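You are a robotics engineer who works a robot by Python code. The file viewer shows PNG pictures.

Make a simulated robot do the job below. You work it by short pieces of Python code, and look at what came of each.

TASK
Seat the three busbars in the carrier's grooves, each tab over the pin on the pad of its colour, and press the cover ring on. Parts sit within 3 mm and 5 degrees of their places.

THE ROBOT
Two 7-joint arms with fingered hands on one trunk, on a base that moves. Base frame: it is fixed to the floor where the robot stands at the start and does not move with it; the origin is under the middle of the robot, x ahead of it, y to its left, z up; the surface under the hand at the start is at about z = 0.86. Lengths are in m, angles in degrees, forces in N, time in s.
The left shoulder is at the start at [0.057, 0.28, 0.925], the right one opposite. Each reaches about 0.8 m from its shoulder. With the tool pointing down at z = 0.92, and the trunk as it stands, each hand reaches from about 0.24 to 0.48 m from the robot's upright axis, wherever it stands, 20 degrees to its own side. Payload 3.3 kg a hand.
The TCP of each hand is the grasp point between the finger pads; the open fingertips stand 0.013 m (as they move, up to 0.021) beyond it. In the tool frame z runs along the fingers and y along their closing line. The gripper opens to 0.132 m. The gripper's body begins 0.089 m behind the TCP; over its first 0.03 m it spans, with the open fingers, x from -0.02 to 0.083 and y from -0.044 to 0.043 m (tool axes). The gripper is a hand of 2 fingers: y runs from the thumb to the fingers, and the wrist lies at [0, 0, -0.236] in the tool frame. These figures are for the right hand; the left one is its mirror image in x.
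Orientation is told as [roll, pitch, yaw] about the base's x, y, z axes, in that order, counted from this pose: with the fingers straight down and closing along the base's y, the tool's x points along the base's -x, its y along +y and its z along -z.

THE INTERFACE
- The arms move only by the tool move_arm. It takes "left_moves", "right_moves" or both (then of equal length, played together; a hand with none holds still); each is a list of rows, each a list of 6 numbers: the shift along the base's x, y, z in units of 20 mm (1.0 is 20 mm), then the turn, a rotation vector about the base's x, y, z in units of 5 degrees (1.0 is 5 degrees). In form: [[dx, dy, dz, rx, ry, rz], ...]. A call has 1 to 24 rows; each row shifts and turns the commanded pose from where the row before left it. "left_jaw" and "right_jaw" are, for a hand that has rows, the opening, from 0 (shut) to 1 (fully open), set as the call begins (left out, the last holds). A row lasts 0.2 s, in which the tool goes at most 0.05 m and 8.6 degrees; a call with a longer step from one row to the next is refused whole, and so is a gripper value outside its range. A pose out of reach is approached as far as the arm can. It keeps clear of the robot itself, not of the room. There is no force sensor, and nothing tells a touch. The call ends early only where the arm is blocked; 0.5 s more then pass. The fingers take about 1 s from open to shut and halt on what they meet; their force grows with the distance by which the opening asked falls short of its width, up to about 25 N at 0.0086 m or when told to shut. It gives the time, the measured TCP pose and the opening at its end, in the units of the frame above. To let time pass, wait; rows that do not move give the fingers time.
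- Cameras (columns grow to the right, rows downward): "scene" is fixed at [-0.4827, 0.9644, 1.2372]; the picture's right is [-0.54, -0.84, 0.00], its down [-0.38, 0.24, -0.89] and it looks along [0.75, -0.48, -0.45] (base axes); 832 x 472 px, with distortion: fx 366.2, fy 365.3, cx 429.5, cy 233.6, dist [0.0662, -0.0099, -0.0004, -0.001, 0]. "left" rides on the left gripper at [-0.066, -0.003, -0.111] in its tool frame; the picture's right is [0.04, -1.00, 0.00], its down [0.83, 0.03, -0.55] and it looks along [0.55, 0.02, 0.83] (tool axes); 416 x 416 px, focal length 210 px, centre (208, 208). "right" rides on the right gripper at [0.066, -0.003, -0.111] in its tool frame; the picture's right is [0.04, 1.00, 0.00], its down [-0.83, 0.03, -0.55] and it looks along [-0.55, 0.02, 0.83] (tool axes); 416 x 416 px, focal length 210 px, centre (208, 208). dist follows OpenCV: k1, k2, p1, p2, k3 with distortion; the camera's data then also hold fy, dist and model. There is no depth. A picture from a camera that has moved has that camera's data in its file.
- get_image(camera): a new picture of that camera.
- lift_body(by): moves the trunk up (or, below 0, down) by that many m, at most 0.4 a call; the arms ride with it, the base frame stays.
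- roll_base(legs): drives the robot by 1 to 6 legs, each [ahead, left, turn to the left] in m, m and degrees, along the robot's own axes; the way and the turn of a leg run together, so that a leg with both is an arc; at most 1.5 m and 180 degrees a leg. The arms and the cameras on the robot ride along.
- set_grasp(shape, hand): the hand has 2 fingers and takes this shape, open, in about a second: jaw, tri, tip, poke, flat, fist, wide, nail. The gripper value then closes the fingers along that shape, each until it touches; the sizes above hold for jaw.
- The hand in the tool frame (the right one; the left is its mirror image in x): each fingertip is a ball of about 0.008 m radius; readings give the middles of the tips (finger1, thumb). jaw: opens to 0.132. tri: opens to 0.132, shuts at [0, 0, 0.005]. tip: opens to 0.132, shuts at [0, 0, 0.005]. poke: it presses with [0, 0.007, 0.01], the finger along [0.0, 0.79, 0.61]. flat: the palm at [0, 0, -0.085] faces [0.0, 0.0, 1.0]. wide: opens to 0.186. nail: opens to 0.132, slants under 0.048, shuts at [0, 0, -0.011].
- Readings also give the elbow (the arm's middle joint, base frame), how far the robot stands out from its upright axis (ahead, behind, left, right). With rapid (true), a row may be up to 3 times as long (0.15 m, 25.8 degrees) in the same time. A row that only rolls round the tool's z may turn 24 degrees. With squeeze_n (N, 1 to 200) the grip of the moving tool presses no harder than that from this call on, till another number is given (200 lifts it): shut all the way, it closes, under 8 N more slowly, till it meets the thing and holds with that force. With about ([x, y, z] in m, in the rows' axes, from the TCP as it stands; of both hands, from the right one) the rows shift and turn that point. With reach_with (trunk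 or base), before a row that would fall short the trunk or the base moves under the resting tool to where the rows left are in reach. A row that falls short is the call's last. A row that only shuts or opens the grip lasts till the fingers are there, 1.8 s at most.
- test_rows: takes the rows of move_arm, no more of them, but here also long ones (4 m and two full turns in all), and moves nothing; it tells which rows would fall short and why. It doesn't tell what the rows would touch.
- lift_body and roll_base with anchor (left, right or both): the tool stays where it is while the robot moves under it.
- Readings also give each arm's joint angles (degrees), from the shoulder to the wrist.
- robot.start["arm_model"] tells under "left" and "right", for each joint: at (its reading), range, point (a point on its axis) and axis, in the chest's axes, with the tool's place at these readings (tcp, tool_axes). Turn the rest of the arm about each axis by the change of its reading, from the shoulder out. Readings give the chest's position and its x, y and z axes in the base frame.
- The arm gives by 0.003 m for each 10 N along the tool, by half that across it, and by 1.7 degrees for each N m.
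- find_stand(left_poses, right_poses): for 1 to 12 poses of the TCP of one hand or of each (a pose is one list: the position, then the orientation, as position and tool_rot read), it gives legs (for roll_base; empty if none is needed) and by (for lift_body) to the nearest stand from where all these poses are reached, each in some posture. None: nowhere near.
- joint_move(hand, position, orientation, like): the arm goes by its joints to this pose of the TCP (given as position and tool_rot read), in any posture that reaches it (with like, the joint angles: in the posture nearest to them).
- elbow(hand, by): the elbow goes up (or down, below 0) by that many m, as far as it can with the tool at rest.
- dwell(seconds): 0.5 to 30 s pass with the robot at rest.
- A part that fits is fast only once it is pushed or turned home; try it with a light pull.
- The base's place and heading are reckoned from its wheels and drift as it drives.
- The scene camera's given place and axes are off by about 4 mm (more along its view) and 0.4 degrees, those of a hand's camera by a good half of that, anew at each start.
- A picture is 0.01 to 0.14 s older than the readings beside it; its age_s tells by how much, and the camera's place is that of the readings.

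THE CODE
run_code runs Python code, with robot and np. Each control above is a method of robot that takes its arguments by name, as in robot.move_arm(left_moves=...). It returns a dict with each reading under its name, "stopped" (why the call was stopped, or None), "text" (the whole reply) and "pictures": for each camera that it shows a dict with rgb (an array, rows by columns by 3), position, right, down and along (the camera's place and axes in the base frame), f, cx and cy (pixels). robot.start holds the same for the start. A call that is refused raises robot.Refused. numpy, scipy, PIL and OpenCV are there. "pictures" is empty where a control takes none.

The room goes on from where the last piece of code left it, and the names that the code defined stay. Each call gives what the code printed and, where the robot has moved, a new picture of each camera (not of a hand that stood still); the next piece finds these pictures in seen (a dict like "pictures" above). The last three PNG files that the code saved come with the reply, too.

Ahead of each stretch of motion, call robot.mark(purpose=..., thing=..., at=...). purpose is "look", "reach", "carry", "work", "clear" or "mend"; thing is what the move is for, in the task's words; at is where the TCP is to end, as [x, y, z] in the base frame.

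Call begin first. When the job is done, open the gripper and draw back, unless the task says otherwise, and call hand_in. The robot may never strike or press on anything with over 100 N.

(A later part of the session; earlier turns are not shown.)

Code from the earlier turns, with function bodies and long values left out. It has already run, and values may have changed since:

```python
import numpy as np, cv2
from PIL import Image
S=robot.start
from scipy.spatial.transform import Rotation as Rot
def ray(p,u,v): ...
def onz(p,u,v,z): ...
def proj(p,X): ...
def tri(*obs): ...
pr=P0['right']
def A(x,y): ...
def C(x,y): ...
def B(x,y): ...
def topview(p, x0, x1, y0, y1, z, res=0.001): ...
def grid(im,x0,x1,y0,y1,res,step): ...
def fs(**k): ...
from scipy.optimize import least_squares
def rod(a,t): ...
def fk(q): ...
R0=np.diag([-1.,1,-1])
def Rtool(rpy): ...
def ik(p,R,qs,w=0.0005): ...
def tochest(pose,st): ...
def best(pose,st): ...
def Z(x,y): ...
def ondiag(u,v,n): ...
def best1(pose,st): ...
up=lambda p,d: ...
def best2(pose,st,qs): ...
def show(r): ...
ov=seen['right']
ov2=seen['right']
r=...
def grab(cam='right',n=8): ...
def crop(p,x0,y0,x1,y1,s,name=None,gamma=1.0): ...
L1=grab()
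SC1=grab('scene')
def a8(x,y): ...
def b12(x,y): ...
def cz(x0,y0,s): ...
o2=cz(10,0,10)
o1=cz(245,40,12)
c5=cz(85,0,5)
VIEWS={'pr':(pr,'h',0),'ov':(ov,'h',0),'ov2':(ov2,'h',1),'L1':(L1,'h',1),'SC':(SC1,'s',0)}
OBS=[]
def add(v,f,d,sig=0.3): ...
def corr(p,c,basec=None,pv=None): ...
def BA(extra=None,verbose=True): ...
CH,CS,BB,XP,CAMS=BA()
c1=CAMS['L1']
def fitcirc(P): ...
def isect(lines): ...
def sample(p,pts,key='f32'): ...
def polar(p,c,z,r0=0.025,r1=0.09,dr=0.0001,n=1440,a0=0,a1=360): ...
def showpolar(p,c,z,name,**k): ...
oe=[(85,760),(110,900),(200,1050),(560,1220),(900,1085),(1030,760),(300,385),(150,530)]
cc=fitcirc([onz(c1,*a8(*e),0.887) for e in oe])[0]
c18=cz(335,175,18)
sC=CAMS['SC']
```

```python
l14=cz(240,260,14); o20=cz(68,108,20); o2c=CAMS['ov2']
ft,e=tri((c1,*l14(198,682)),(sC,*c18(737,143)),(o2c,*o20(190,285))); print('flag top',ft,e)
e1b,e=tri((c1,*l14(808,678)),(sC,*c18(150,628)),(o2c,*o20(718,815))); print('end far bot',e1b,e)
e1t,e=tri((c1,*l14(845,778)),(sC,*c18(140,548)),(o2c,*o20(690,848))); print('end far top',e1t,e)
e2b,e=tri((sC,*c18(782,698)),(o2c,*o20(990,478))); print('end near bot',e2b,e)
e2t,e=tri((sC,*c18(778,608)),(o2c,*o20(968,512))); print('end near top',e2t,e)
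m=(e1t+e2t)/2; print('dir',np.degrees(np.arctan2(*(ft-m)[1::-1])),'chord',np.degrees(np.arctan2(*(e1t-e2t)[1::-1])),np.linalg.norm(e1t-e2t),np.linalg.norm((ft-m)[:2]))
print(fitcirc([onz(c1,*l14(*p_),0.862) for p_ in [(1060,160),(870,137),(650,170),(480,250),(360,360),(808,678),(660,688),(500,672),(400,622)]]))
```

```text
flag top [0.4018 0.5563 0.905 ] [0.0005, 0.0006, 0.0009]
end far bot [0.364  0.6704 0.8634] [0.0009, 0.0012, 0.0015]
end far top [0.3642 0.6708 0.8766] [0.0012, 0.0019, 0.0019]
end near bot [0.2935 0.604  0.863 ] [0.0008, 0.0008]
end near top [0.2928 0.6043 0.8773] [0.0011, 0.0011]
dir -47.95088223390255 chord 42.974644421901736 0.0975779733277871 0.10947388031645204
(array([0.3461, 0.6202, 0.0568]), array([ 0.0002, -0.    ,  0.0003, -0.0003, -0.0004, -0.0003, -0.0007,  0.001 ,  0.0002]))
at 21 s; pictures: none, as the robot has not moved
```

```python
from scipy.interpolate import PchipInterpolator
CMD={'p':np.array([0.312,0.315,0.98]),'R':Rtool([0,0,51])}
def rpy(R): return Rot.from_matrix(R@R0.T).as_euler('xyz',degrees=True)
def plan(wps,vmax=0.04,wmax=7.8,n=None,start=None,ease=0.25):
    """wps: list of [x,y,z,roll,pitch,yaw] (yaw unwrapped as given). smooth rows from the commanded pose."""
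    p0,Rs=(CMD['p'],CMD['R']) if start is None else start
    e0=rpy(Rs); W=np.array([list(p0)+list(e0)]+[list(w) for w in wps],float)
    W[0,5]+=360*round((W[1,5]-W[0,5])/360)
    seg=np.maximum(np.linalg.norm(np.diff(W[:,:3],axis=0),axis=1)/vmax,np.linalg.norm(np.diff(W[:,3:],axis=0),axis=1)/wmax)+1e-6
    s=np.r_[0,np.cumsum(seg)]; sp=PchipInterpolator(s,W) if len(W)>2 else (lambda t:W[0]+np.outer(t/s[-1],W[1]-W[0]))
    tt=np.linspace(0,s[-1],600); D=sp(tt)
    ds=np.maximum(np.linalg.norm(np.diff(D[:,:3],axis=0),axis=1)/vmax,np.linalg.norm(np.diff(D[:,3:],axis=0),axis=1)/wmax)+1e-9
    L=np.r_[0,np.cumsum(ds)]
    if n is None: n=int(min(24,max(2,np.ceil(L[-1]/(1-ease)))))
    u=np.linspace(0,1,1001); vel=np.minimum(1,np.minimum(u,1-u)/ease); pos=np.r_[0,np.cumsum((vel[1:]+vel[:-1])/2)]; pos/=pos[-1]
    Q=sp(np.interp(np.interp(np.linspace(0,1,n+1),u,pos)*L[-1],L,tt))
    rows=[];Rp_=Rs
    for a,b in zip(Q[:-1],Q[1:]):
        Rn=Rtool(b[3:]); rows.append([float(x) for x in np.r_[(b[:3]-a[:3])/0.02,np.degrees(Rot.from_matrix(Rn@Rp_.T).as_rotvec())/5]]); Rp_=Rn
    return rows,(Q[-1,:3],Rp_)
def test(wps,**k):
    rows,_=plan(wps,**k); t=robot.test_rows(right_moves=rows); print(len(rows),'rows; max step',max(np.linalg.norm(r[:3]) for r in rows)*20,'mm',max(np.linalg.norm(r[3:]) for r in rows)*5,'deg |',t['text'])
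LOG=[]
def go(wps,jaw=None,extra={},quiet=False,**k):
    global r
    rows,(p,R)=plan(wps,**k); kw=dict(right_moves=rows,**extra)
    if jaw is not None: kw['right_jaw']=jaw
    r=robot.move_arm(**kw); CMD['p'],CMD['R']=p,R
    odd=[l for l in r['text'].split('\n') if not l.startswith(('left_','right_','trunk','robot x','stands','chest','clock'))]
    print('t',r['clock'],'stopped',r['stopped'],odd,'\n pos',r['right_position'],'rot',r['right_tool_rot'],'err mm',np.round((np.array(r['right_position'])-p)*1e3,1),'w',r['right_gripper_width'],'q',r['right_joint angles'],'chest',r['chest position'])
    LOG.append((p.copy(),R.copy(),r['right_position'],r['right_tool_rot']))
    return r
W=[[0.37,0.47,0.97,0,0,45.5],[0.4018,0.5563,0.935,0,0,42.5]]
test(W)
go(W,jaw=0.25); print(r['right_fingertips'])
L2=grab(); r_L2=r; SC2=grab('scene')
crop(L2,108,100,416,330,4,'a.png');
```

```text
9 rows; max step 39.23596875830834 mm 1.299113377647767 deg | every row is in reach
right fingertips at the last pose, as now bent (base frame): [[0.352, 0.611, 0.93], [0.452, 0.501, 0.93]]
t 23.6 stopped None ["right joints allow a turn about the tool's z of: [360.0, -260.0]"] 
 pos [0.4021, 0.5568, 0.9351] rot [0.1, 0.0, 42.6] err mm [0.3 0.5 0.1] w 0.0316 q [28.5, 4.0, 9.3, 59.8, 25.7, -88.2, -80.7] chest [0.0043, 0.1382, 1.45]
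[[0.0, 0.0229, 0.0052], [0.0006, -0.0255, 0.0043]]
at 24 s; pictures: scene, right, a.png
```

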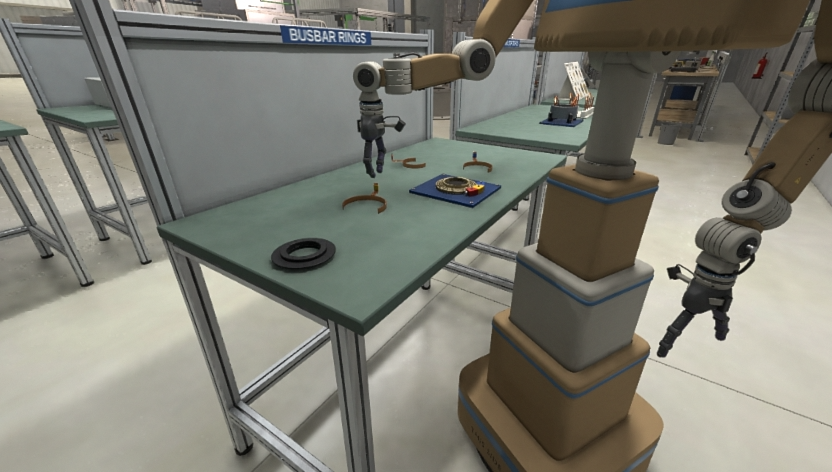

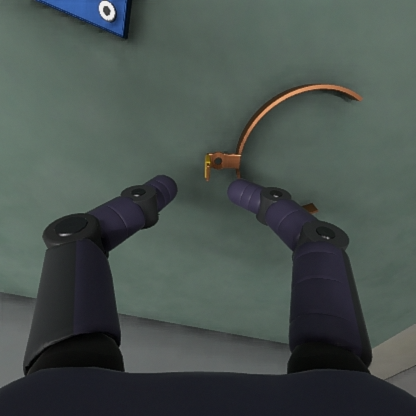

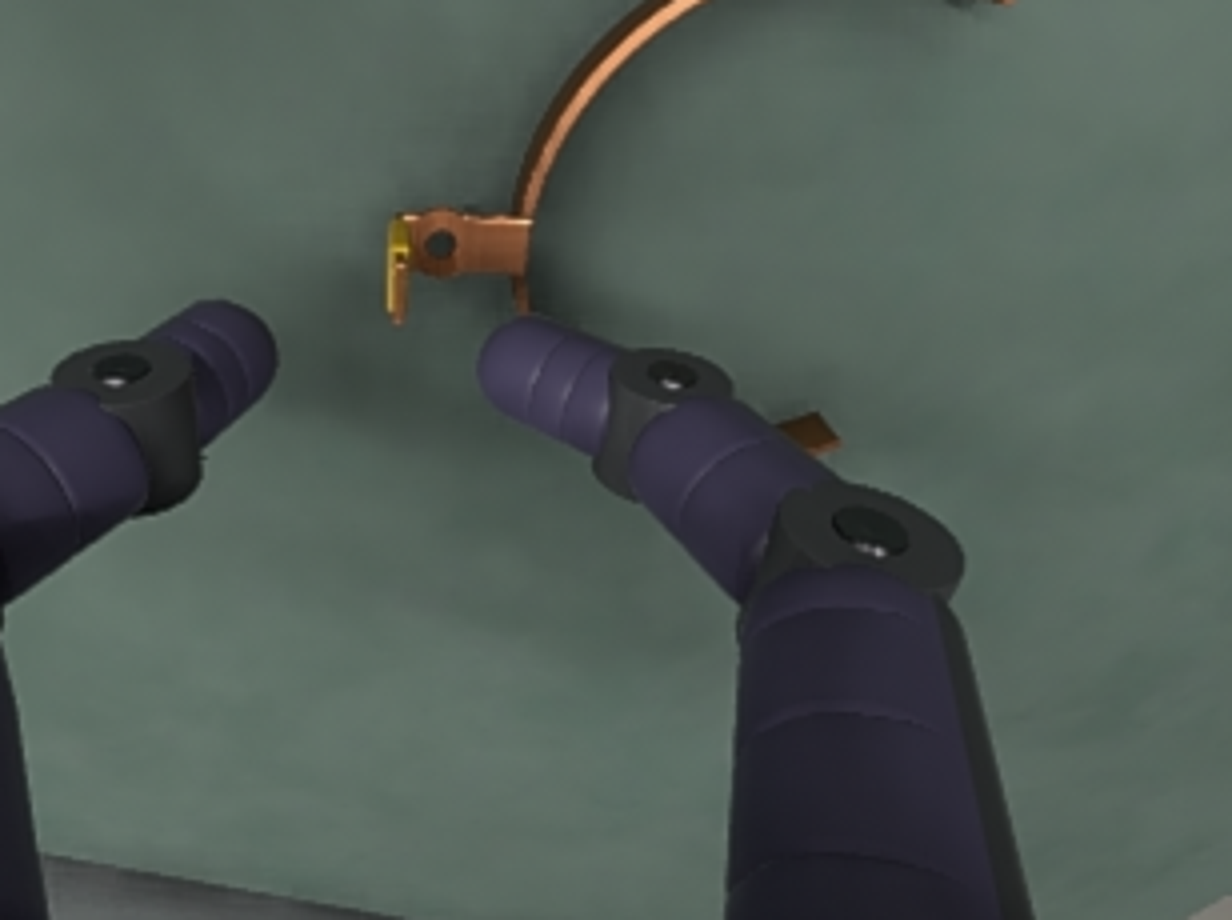

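```python
crop(L2,140,135,270,220,11,'a.png',0.8); crop(L2,225,70,375,230,8,'b.png',0.8); crop(L2,70,0,150,50,14,'c.png');
```

```text
at 24 s; pictures: a.png, b.png, c.png
```

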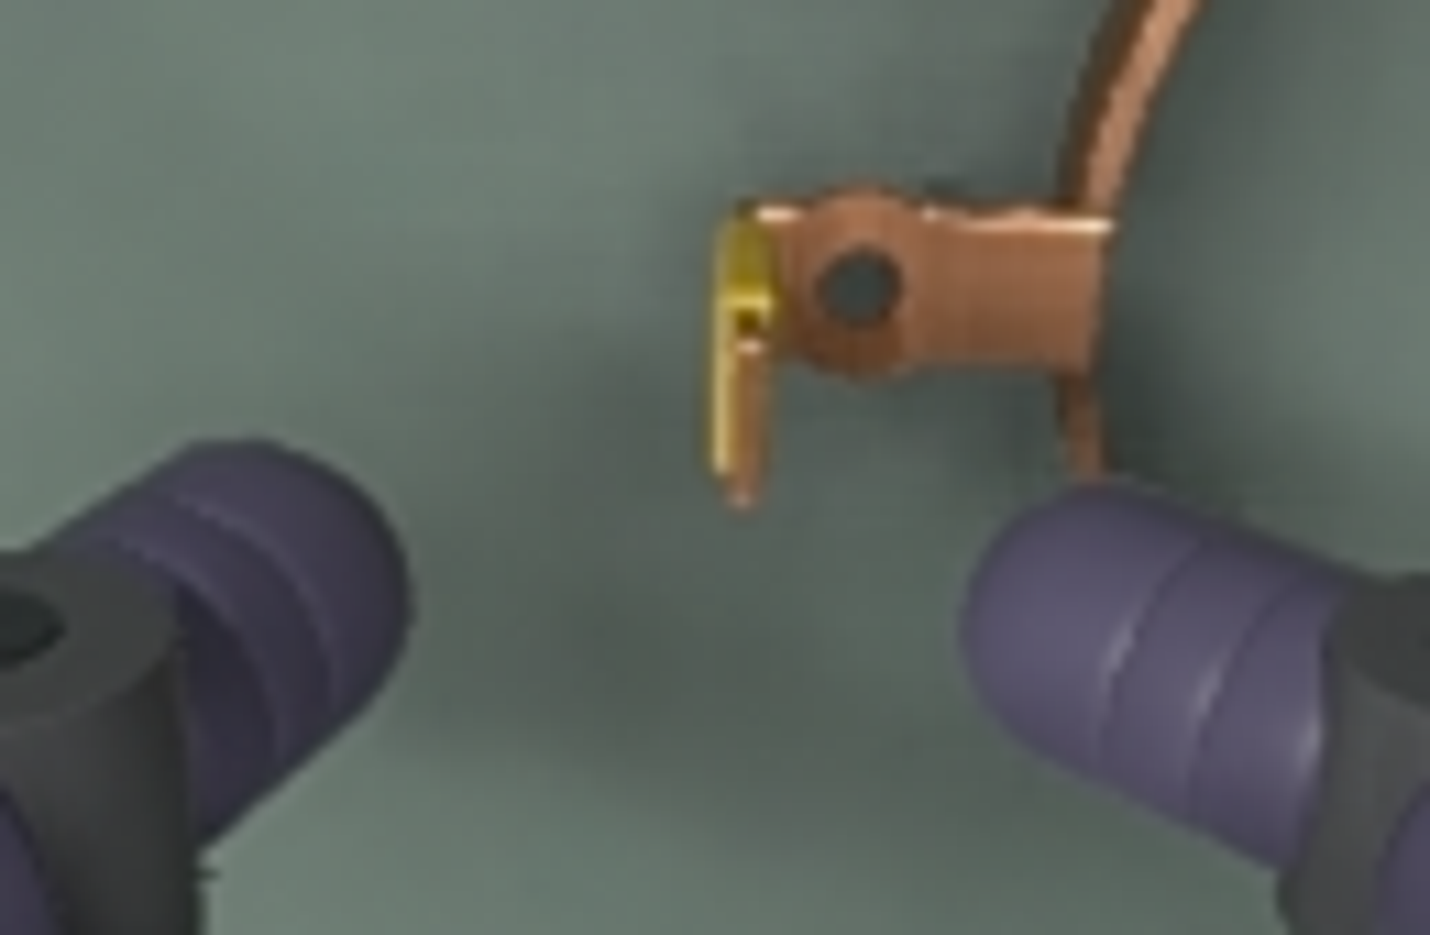

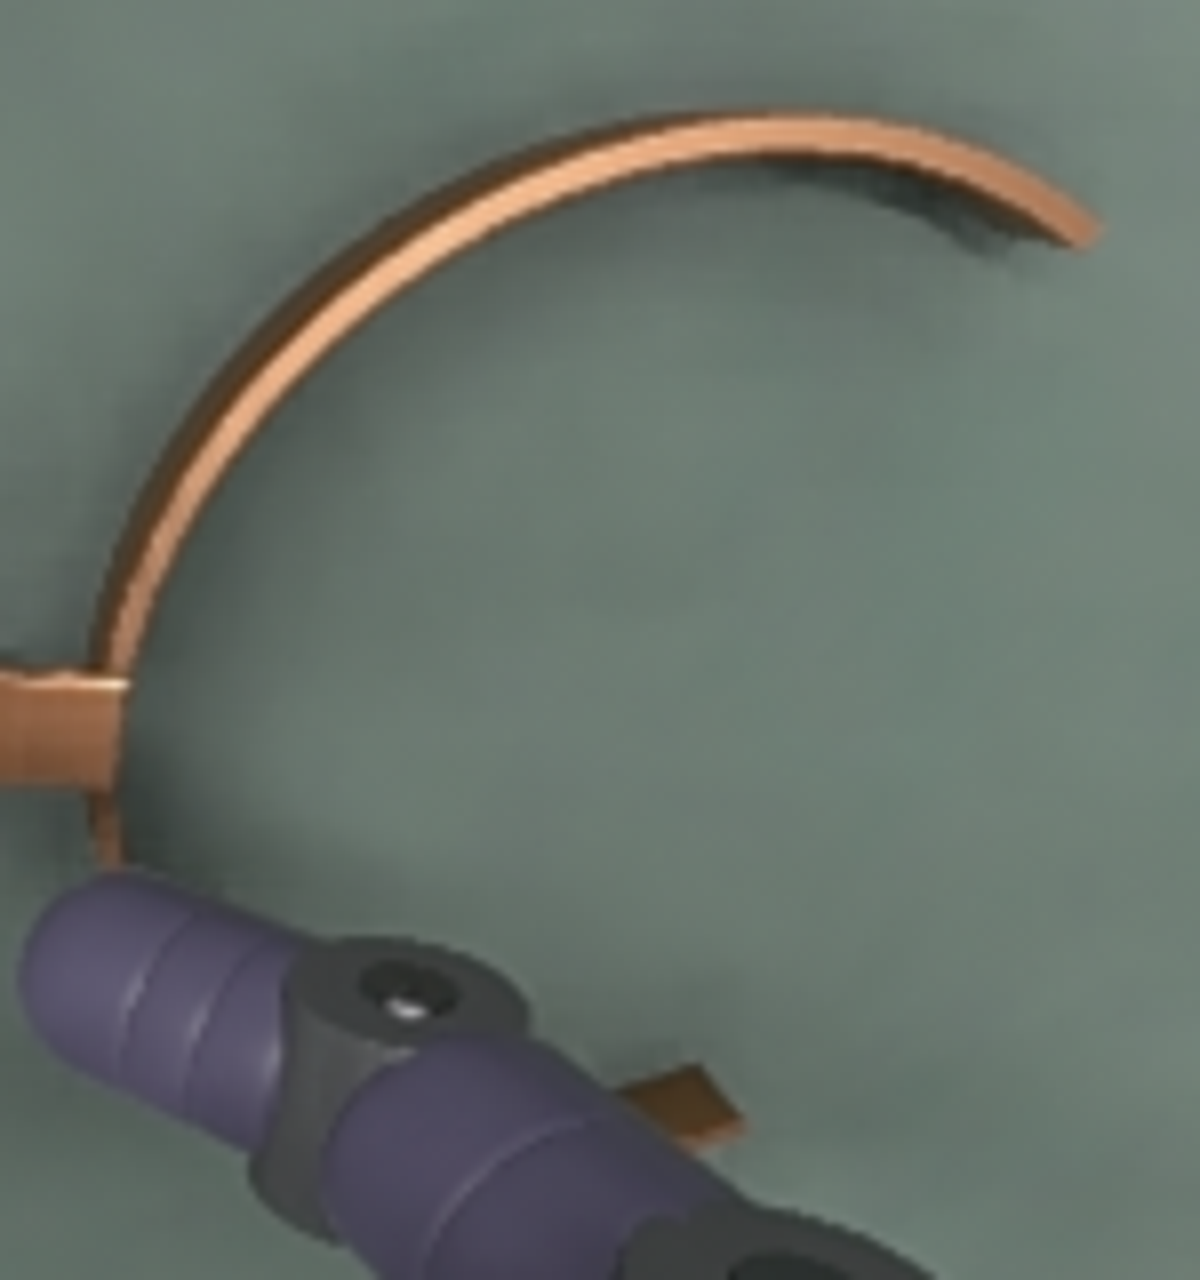

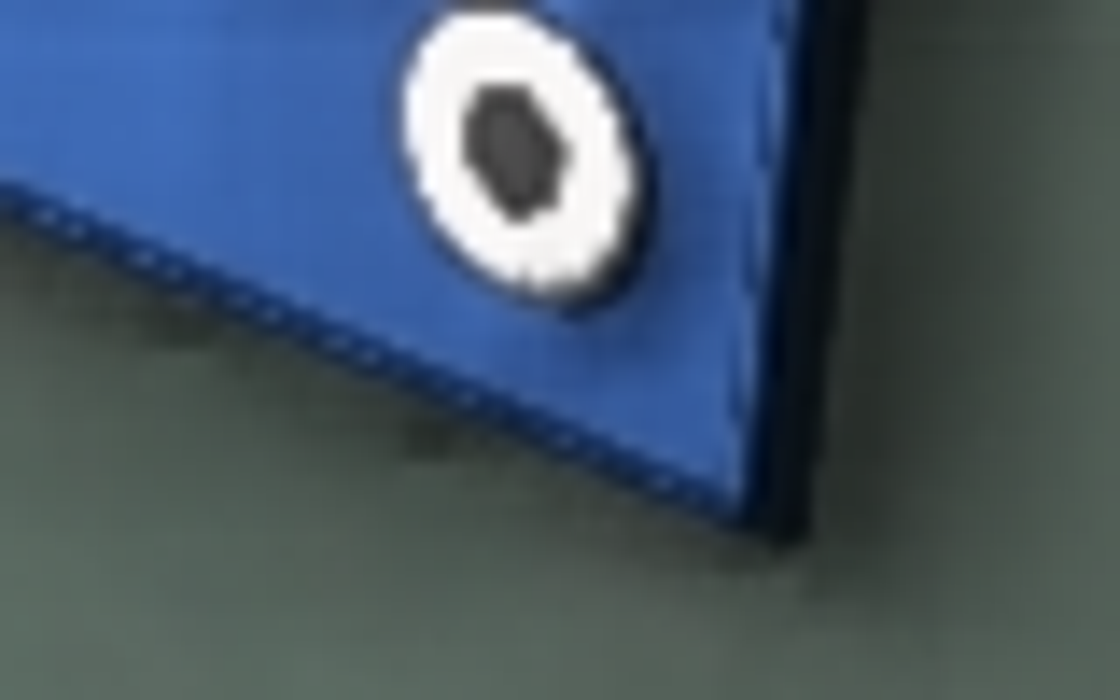

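```python
a11=cz(140,135,11); b8=cz(225,70,8); c14=cz(70,0,14)
VIEWS['L2']=(L2,'h',1)
add('L2',c14,dict(sFL=(515,150),cFL=(745,518)))
add('L2',a11,dict(yF=(746,420)),0.5); add('L1',l14,dict(yF=(198,682),y1b=(808,678),y1t=(845,778)),0.5)
add('L2',b8,dict(y1b=(698,1064),y1t=(746,1125),y2t=(1096,239)),0.4)
add('SC',c18,dict(yF=(737,143),y1b=(150,628),y1t=(140,548),y2t=(778,608)),0.6)
add('ov2',o20,dict(y1b=(718,815),y1t=(690,848),y2t=(968,512)),0.8)
def toolframe(p):
    """nominal tool pose from a hand picture"""
    Rc=np.stack([p['right'],p['down'],p['along']],1); u,_,vt=np.linalg.svd(Rc); Rc=u@vt
    Rt=Rc@RCT.T; return np.array(p['position'])-Rt@PCT,Rt
# camera in tool, from readings
Rs_=[];Ps_=[]
for p_,pos,rot in [(pr,S['right_position'],S['right_tool_rot']),(L1,[0.3117,0.3147,0.979],[-0.1,0.2,51.2]),(L2,r_L2['right_position'],r_L2['right_tool_rot']),(ov2,[-0.0408,0.3812,1.5331],[0.1,-7.5,87.8]),(ov,[0.2406,0.0565,1.5315],[0,-7.4,-0.1])]:
    Rt=Rtool(rot); Rs_.append(Rt.T@np.stack([p_['right'],p_['down'],p_['along']],1)); Ps_.append(Rt.T@(p_['position']-np.array(pos)))
print(np.array(Ps_)); RCT=Rot.from_matrix(Rs_).mean().as_matrix(); PCT=np.mean(Ps_,0); print(RCT)
camT=dict(position=PCT,right=RCT[:,0],down=RCT[:,1],along=RCT[:,2],f=210.4,cx=208.,cy=208.)
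BALLS=[([0,0.0232,0.005],[a11(*e) for e in [(958,625),(985,545),(1040,497),(975,690),(1020,742)]]),
       ([0,-0.0252,0.005],[a11(*e) for e in [(412,605),(395,525),(340,465),(260,438),(395,670),(370,700)]])]
def extra(ch,X,cams):
    c=corr(camT,ch); out=[]
    for ctr,es in BALLS:
        for e in es:
            o,d=ray(c,*e); out.append((np.linalg.norm(np.cross(np.array(ctr)-o,d))-0.008)/0.0008)
    return np.array(out)
print(extra(CH,0,0)*0.8)
CH,CS,BB,XP,CAMS=BA(extra); print(extra(CH,0,0)*0.8)
```

```text
[[ 0.0664 -0.0037 -0.112 ]
 [ 0.0661 -0.0022 -0.1112]
 [ 0.0655 -0.0031 -0.1102]
 [ 0.0675 -0.0024 -0.1092]
 [ 0.0652 -0.0039 -0.1113]]
[[ 0.0413 -0.8322 -0.5529]
 [ 0.9991  0.034   0.0234]
 [-0.0007 -0.5534  0.8329]]
[ 3.8099  3.0077  1.7744  3.6403  2.9974 -2.2297 -2.1817 -1.1141  0.4942 -1.3015 -0.7356]
hand [2.5036 1.7519 0.7219] [-0.3813  0.1459  0.1388] sd [0.4358 0.4865 1.7765] [0.1116 0.1218 0.1273]
scene [ 2.3109 -1.0803 -4.1131] [-0.0204  0.5977  0.1165]
base [[-0.0022 -0.0002  0.0169]
 [ 0.     -0.     -0.    ]]
pr [0.1 0.2]
ov [0.3 0.3 0.2 0.5 0.3 0.3 0.4 0.3 0.2 0.1 0.1 0.3 0.4 0.6 0. ]
ov2 [0.3 0.2 0.1 0.4 0.3 0.6 0.2 0.1 0.1 0.2 0.1 0.5 0.1 0.2 0.3 0.5 0.6 0.3]
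L1 [0.  0.1 0.1 0.2 0.1 0.1 0.  0.1 0.  0.  0.  0.1 0.  0.1 0.2 0.1 0.  0.  0.  0.1 0.2 0.3 0.4]
SC [0.4 0.1 0.5 0.5 0.2 0.3 0.6 0.3 0.1 0.2 0.6 0.3 0.2 0.2 0.4 0.4]
L2 [0.1 0.  0.1 0.1 0.1 0. ]
cFL [0.3818 0.4636 0.8721]
cFR [0.4618 0.293  0.8721]
cNL [0.193  0.3754 0.8721]
dB [0.2944 0.2676 0.8854]
dR [0.2552 0.3514 0.8854]
iB [0.2964 0.2819 0.8895]
iBY [0.2788 0.2972 0.8896]
iR [0.2678 0.3456 0.8895]
iYR [0.2677 0.3214 0.8895]
oB [0.2849 0.2618 0.8895]
oBY [0.2605 0.2828 0.8895]
oR [0.2442 0.349  0.8896]
oYR [0.2451 0.3163 0.8895]
pB [0.2802 0.2782 0.8934]
pR [0.2542 0.3341 0.8934]
pY [0.2609 0.3032 0.8934]
sFL [0.3776 0.4509 0.8754]
sFR [0.4495 0.297  0.8754]
sNL [0.2053 0.3708 0.8754]
sNR [0.2771 0.217  0.8754]
y1b [0.3615 0.6708 0.8646]
y1t [0.3614 0.6713 0.878 ]
y2t [0.2909 0.6053 0.8783]
yF [0.4    0.5579 0.9059]
[0.8064 0.4654 0.176  0.775  0.7283 0.2943 0.2768 0.3596 0.6229 0.5201 0.4902]
at 24 s; pictures: none, as the robot has not moved
```

```python
c2=CAMS['L2']
def ridge_pts(p,c,z,R,a0,a1,n=60,w=0.004):
    im,rr,aa=polar(p,c,z,R-w,R+w,0.00005,n,a0,a1); g=im[...,0]-0.3*im[...,2]
    out=[]
    for j in range(n):
        s=g[:,j]; k=np.argmax(s); 
        lo=k;hi=k
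        bl=s[:k+1].min(); bh=s[k:].min()
        while lo>0 and s[lo]>(s[k]+bl)/2: lo-=1
        while hi<len(s)-1 and s[hi]>(s[k]+bh)/2: hi+=1
        rm=(rr[lo]+rr[hi])/2; out.append([c[0]+rm*np.cos(aa[j]),c[1]+rm*np.sin(aa[j]),rr[hi]-rr[lo]])
    return np.array(out)
cy=np.array([0.344,0.620])
for it in range(2):
    P_=ridge_pts(c2,cy,0.878,0.0555,-160,-58); f_,e_=fitcirc(np.r_[P_[:,:2],[XP['y1t'][:2]]*6]); cy=f_[:2]; print(f_,e_.std(),np.median(P_[:,2]))
for z in (0.878,0.880,0.882):
    h=onz(c2,*a11(860,287),z); print(z,'hole',h,np.linalg.norm(h[:2]-cy),np.degrees(np.arctan2(*(h[:2]-cy)[::-1])),'tab inner',np.linalg.norm(onz(c2,*a11(1102,295),z)[:2]-cy))
fa,fb=onz(c2,*a11(751,340),0.9059),onz(c2,*a11(741,505),0.9059); print(fa,fb,np.linalg.norm(fa-fb),np.linalg.norm(((fa+fb)/2)[:2]-cy),np.degrees(np.arctan2(*(((fa+fb)/2)[:2]-cy)[::-1])))
for k in('y1t','y2t'): print(np.degrees(np.arctan2(*(XP[k][:2]-cy)[::-1])))
print('hole dia',np.linalg.norm(onz(c2,*a11(817,287),0.88)-onz(c2,*a11(903,287),0.88)),'tab w',np.linalg.norm(onz(c2,*a11(1000,212),0.88)-onz(c2,*a11(995,368),0.88)),'sleeve t',np.linalg.norm(onz(c2,*a11(713,298),0.9)-onz(c2,*a11(776,298),0.9)))
c1=CAMS['L1'];print('pin dia',np.linalg.norm(onz(c1,*a8(858,296),0.892)-onz(c1,*a8(910,296),0.892)))
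tp,tR=toolframe(L2); print(tp,rpy(tR)); print('flag in tool',tR.T@((fa+fb)/2-tp))
```

```text
[0.3452 0.618  0.0556] 7.549384921941238e-05 0.002550000000000073
[0.3453 0.618  0.0556] 5.9448954207029415e-05 0.002650000000000076
0.878 hole [0.3951 0.5654 0.878 ] 0.07243241477682172 -46.53569121111666 tab inner 0.0539701802543425
0.88 hole [0.3946 0.5648 0.88  ] 0.0725650162155565 -47.14640917071305 tab inner 0.05432071530320711
0.882 hole [0.3942 0.5642 0.882 ] 0.07270583151917015 -47.75483038464252 tab inner 0.05468224471168285
[0.3959 0.5543 0.9059] [0.4047 0.5621 0.9059] 0.011739721927137434 0.08124694309810977 -47.39357822868269
73.10680493824285
-166.90415582696093
hole dia 0.0064555406498873385 tab w 0.012283502487273678 sleeve t 0.00416764042649051
pin dia 0.005512246247142764
[0.4026 0.5571 0.9345] [ 0.1183  0.0429 42.516 ]
flag in tool [0.0009 0.0023 0.0286]
at 24 s; pictures: none, as the robot has not moved
```

```python
d=tR@np.array([0.0009,0.0031,0.0336]); tgt=CMD['p']+d; print(tgt)
robot.mark(purpose="reach",thing="yellow busbar",at=[float(x) for x in tgt])
go([[*tgt,0,0,42.9]],vmax=0.012)
G1a=grab(n=4)
r=robot.move_arm(right_moves=[[0]*6],right_jaw=0.0); show(r); print(r['right_fingertips'])
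G1=grab(); 
Image.fromarray(np.vstack([crop(G1a,120,60,416,240,4,None,0.8),crop(G1,120,60,416,240,4,None,0.8)])).save('a.png')
```

```text
[0.399  0.558  0.9014]
t 25.5 stopped None ["right joints allow a turn about the tool's z of: [360.0, -260.0]"] 
 pos [0.3991, 0.5592, 0.9013] rot [0.0, 0.1, 42.7] err mm [ 0.1  1.2 -0.1] w 0.0316 q [30.8, 2.9, 13.1, 49.2, 22.0, -79.1, -79.4] chest [0.0043, 0.1382, 1.45]
stopped : None
clock : 27.2
right_position : [0.3992, 0.558, 0.9019]
right_tool_rot : [0.0, 0.1, 42.7]
right_gripper_width : 0.0006
right_joint angles : [30.9, 3.0, 13.1, 49.1, 22.0, -79.0, -79.4]
right_elbow : [0.3114, 0.315, 1.2157]
robot x, y, heading : [0.0061, 0.1333, 87.7]
chest position : [0.0044, 0.1383, 1.45]
trunk travel left (down, up) : [-0.732, 0.029]
[[0.0001, 0.0078, 0.0048], [0.0004, -0.0065, 0.0039]]
at 27 s; pictures: scene, right, a.png
```

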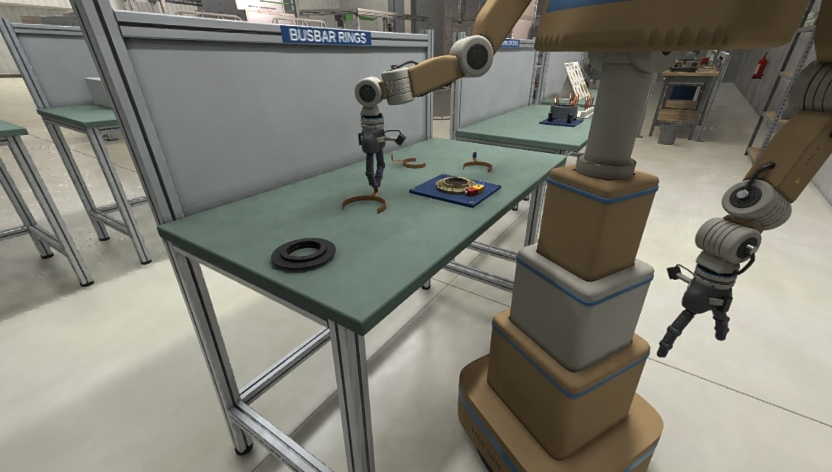

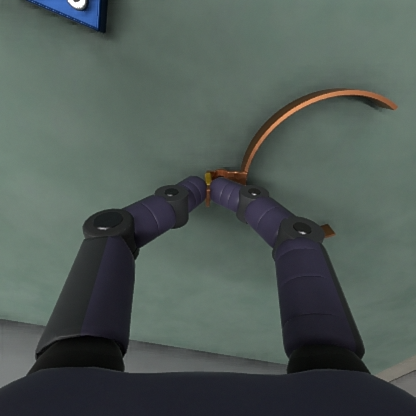

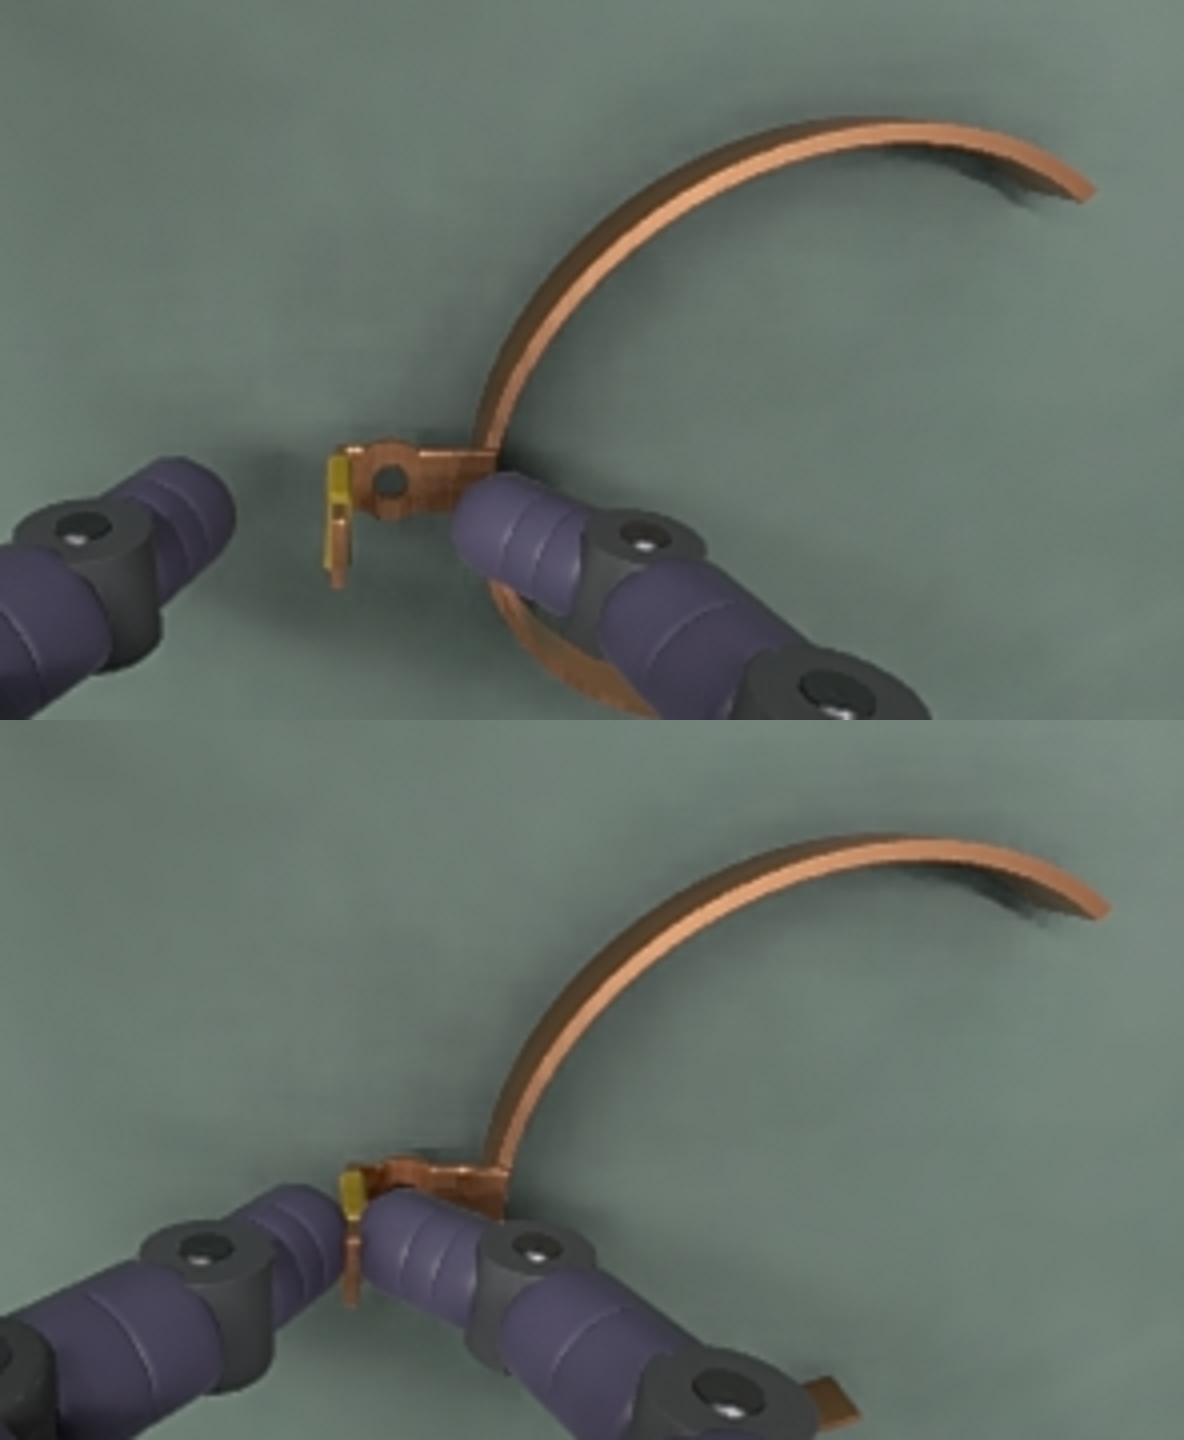

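```python
robot.mark(purpose="carry",thing="yellow busbar",at=[0.253,0.30,0.912])
go([[*(CMD['p']+[0,0,0.05]),0,0,42.9]],vmax=0.012); print(r['right_fingertips'])
G2=grab(); SC3=grab('scene')
Image.fromarray(np.vstack([crop(G1,120,60,416,250,4,None,0.8),crop(G2,120,60,416,250,4,None,0.8)])).save('a.png')
crop(SC3,325,140,405,220,12,'b.png');
```

```text
t 28.9 stopped None ["right joints allow a turn about the tool's z of: [360.0, -260.0]"] 
 pos [0.3989, 0.5582, 0.9514] rot [0.0, 0.0, 42.5] err mm [-0.1  0.2 -0. ] w 0.0015 q [28.0, 4.9, 7.0, 63.7, 25.9, -92.3, -79.3] chest [0.0044, 0.1384, 1.45]
[[0.0001, 0.0079, 0.0031], [0.0, -0.0052, 0.0027]]
at 29 s; pictures: scene, right, a.png, b.png
```

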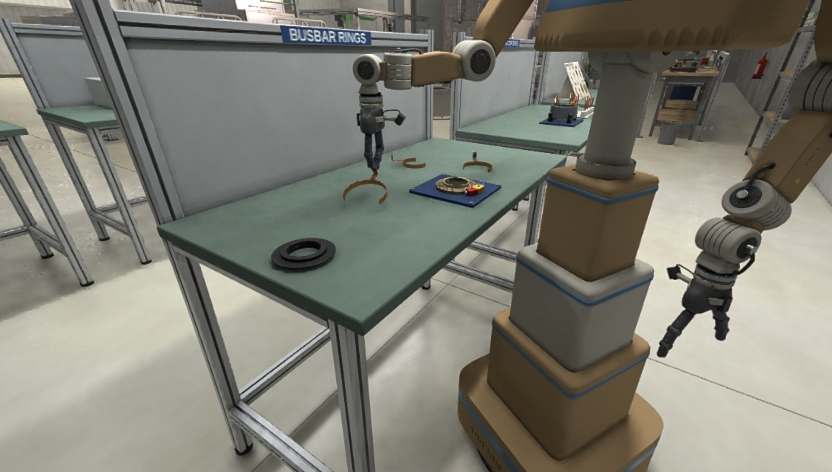

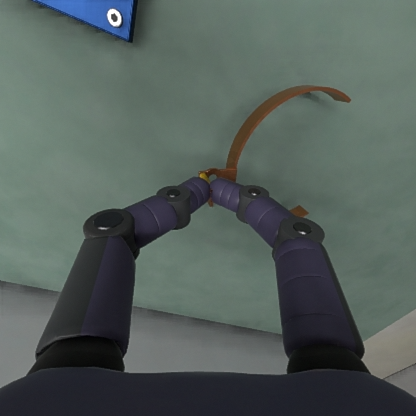

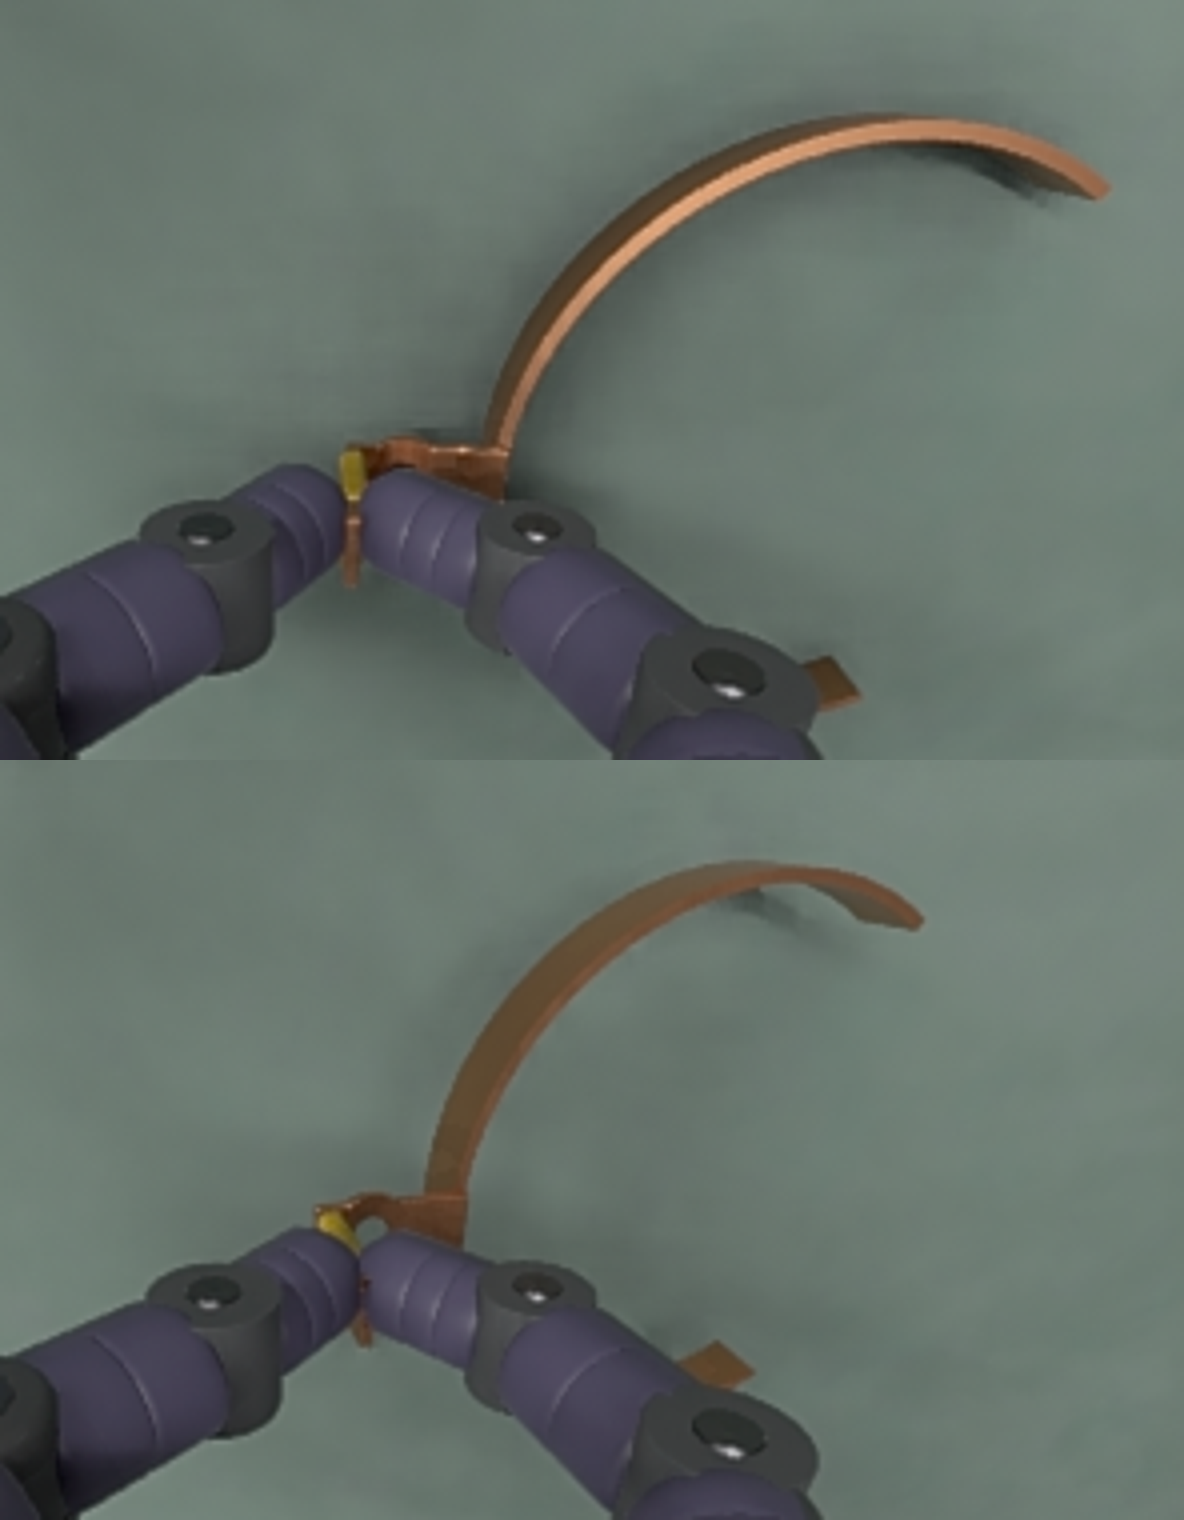

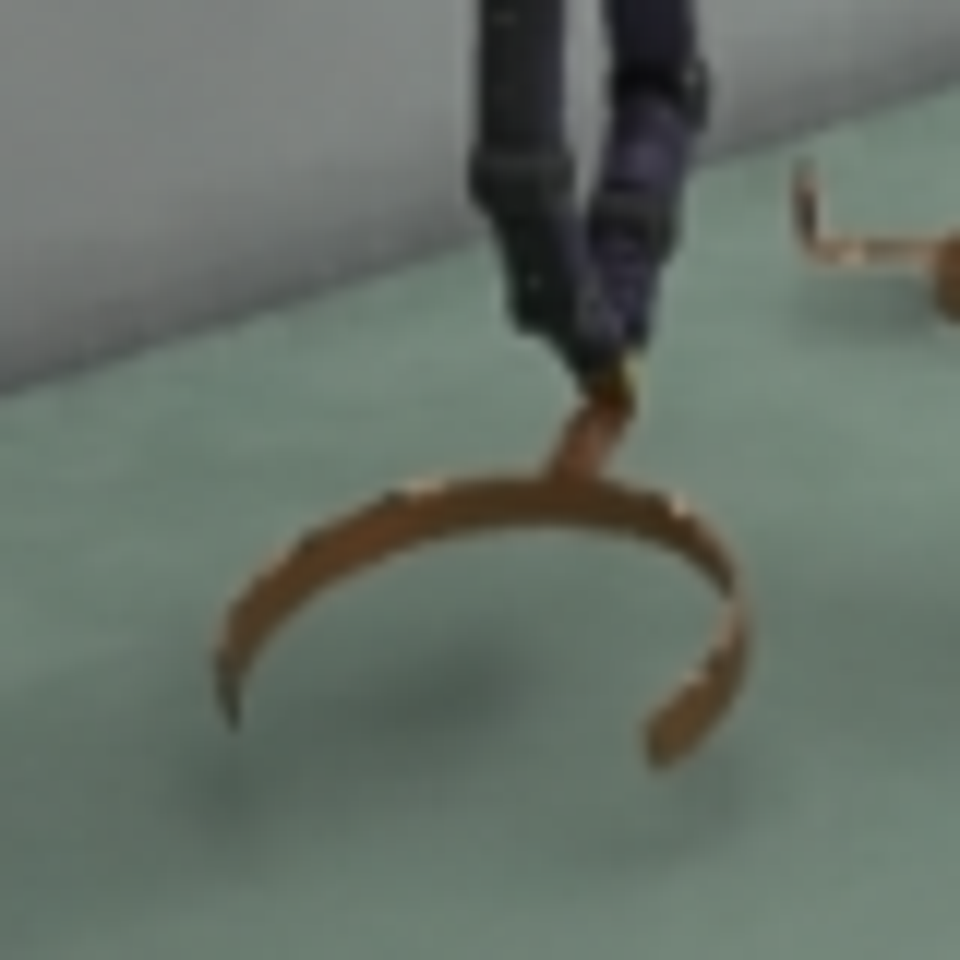

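```python
# busbar frame: origin at ring centre on its underside, x toward the tab, z up
HB=0.0135; TB=0.0024; RH=0.0725; RF=0.0813; HF=0.0413
RAD={'y':0.0555,'b':0.0495,'r':0.0435}
def faces(R,HB=HB,half=120):
    a=np.radians(np.linspace(-half,half,81)); F=[]
    def ring(rr,z): return np.stack([rr*np.cos(a),rr*np.sin(a),np.full(a.shape,z)],1)
    c=[ring(R-TB/2,0),ring(R+TB/2,0),ring(R+TB/2,HB),ring(R-TB/2,HB)]
    for i in range(4):
        p,q=c[i],c[(i+1)%4]
        F+= [np.array([p[j],p[j+1],q[j+1],q[j]]) for j in range(80)]
    def box(x0,x1,y0,y1,z0,z1):
        v=np.array([[x,y,z] for x in(x0,x1) for y in(y0,y1) for z in(z0,z1)])
        return [v[list(f)] for f in((0,1,3,2),(4,5,7,6),(0,1,5,4),(2,3,7,6),(0,2,6,4),(1,3,7,5))]
    F+=box(R-TB/2,RF+0.001,-0.006,0.006,HB,HB+0.002)+box(RF-0.001,RF+0.001,-0.006,0.006,HB,HF)
    return np.array(F)
def T6(x): return Rot.from_rotvec(x[3:6]).as_matrix(),np.array(x[:3])
def rmask(cam,F,R,t,roi,ss=6,sig=0.6):
    x0,y0,x1,y1=roi; uv=proj(cam,F.reshape(-1,3)@R.T+t).reshape(len(F),-1,2)
    P=np.round(((uv-[x0,y0]+0.5)*ss-0.5)*16).astype(np.int32); m=np.zeros(((y1-y0)*ss,(x1-x0)*ss),np.uint8)
    for q in P: cv2.fillConvexPoly(m,q,255,cv2.LINE_8,4)
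    m=cv2.resize(m.astype(np.float32)/255,(x1-x0,y1-y0),interpolation=cv2.INTER_AREA)
    return cv2.GaussianBlur(m,(0,0),sig)
def copper(p):
    f=p['f32'] if 'f32' in p else p['rgb'].astype(np.float32)
    return (f[...,0]-f[...,1])/(f.sum(2)+20)
def wire(R):
    a=np.radians(np.linspace(-120,120,121)); E=[]
    for rr in(R-TB/2,R+TB/2):
        for z in(0,HB): E.append(np.stack([rr*np.cos(a),rr*np.sin(a),np.full(a.shape,z)],1))
    for k in(0,-1): E.append(np.array([E[0][k],E[1][k],E[3][k],E[2][k],E[0][k]]))
    z=HB+0.002; E.append(np.array([[R-TB/2,-.006,z],[RF,-.006,z],[RF,-.006,HF],[RF,.006,HF],[RF,.006,z],[R-TB/2,.006,z],[R-TB/2,-.006,z]]))
    a=np.linspace(0,2*np.pi,25); E.append(np.stack([RH+0.0032*np.cos(a),0.0032*np.sin(a),np.full(25,z)],1))
    return E
def draw(im,cam,E,x0,y0,s,col=(0,255,255),dots=False):
    for e in E:
        uv=np.round(((proj(cam,e)-[x0,y0]+0.5)*s-0.5)*16).astype(np.int32)
        if dots:
            for q in uv: cv2.circle(im,(int(q[0]),int(q[1])),16,col,-1,cv2.LINE_AA,4)
        else: cv2.polylines(im,[uv],False,col,1,cv2.LINE_AA,4)
    return im
cT=corr(camT,CH)
# nominal busbar pose in tool frame (ring toward +y): bar x=-y_tool, z=-z_tool
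RN=np.array([[0,-1,0],[-1,0,0],[0,0,-1.]]).T
GP=np.array([RF,0,0.0313])   # pinch point in the bar frame
def barpose(x,RN=RN):
    R=RN@Rot.from_euler('xyz',x[3:6],degrees=True).as_matrix(); return R,np.array(x[:3])*1e-3-R@GP
def fit_sil(p,R_,x0,roi=(200,60,416,250),RN=RN,name=None,cam=None):
    cam=cam or cT
    F=faces(R_); f=p['f32']; cu=copper(p)
    a,b,c,d=roi; obs=np.clip((cu+0.035)/(0.075+0.035),0,1)[b:d,a:c]
    fin=((f[...,2]-f[...,1]>-3)&(cu<0.04)).astype(np.uint8); fin=cv2.morphologyEx(fin,cv2.MORPH_OPEN,np.ones((3,3))); fin=cv2.dilate(fin,np.ones((5,5)))[b:d,a:c]
    w=(1-fin).astype(np.float32); x=np.array(x0,float)
    for sg in (3,1.5,0.8):
        o=cv2.GaussianBlur(obs*w,(0,0),sg)
        def res(x):
            m=rmask(cam,F,*barpose(x,RN),roi,sig=0.5); return np.r_[((cv2.GaussianBlur(m*w,(0,0),sg)-o)).ravel(),(x[:3]-x0[:3])*0.1]
        for it in range(5):
            r0=res(x); J=np.stack([(res(x+dx)-res(x-dx))/(2*0.15) for dx in np.eye(6)*0.15],1); st=np.linalg.lstsq(J,-r0,rcond=None)[0]; x+=st
            if abs(st).max()<0.02: break
    if name:
        R,t=barpose(x,RN); im=crop(p,a-20,b,c,d,6,None,0.8); Image.fromarray(draw(im,cam,[e@R.T+t for e in wire(R_)],a-20,b,6)).save(name)
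    return x,float((r0**2).sum())
x1=fit_sil(G1,RAD['y'],np.array([0,0.7,5,0,0,0.]),name='a.png');print(x1)
x2=fit_sil(G2,RAD['y'],np.array([0,0.7,5,0,-18,0.]),name='b.png');print(x2)
```

```text
(array([ 0.2184,  2.3617,  4.3228, -0.8276, -0.1735, -0.2657]), 47.1958878535641)
(array([ -0.9937,   1.5738,   6.7522,  -0.3965, -15.7841,   0.5724]), 29.864490922670655)
at 29 s; pictures: a.png, b.png
```

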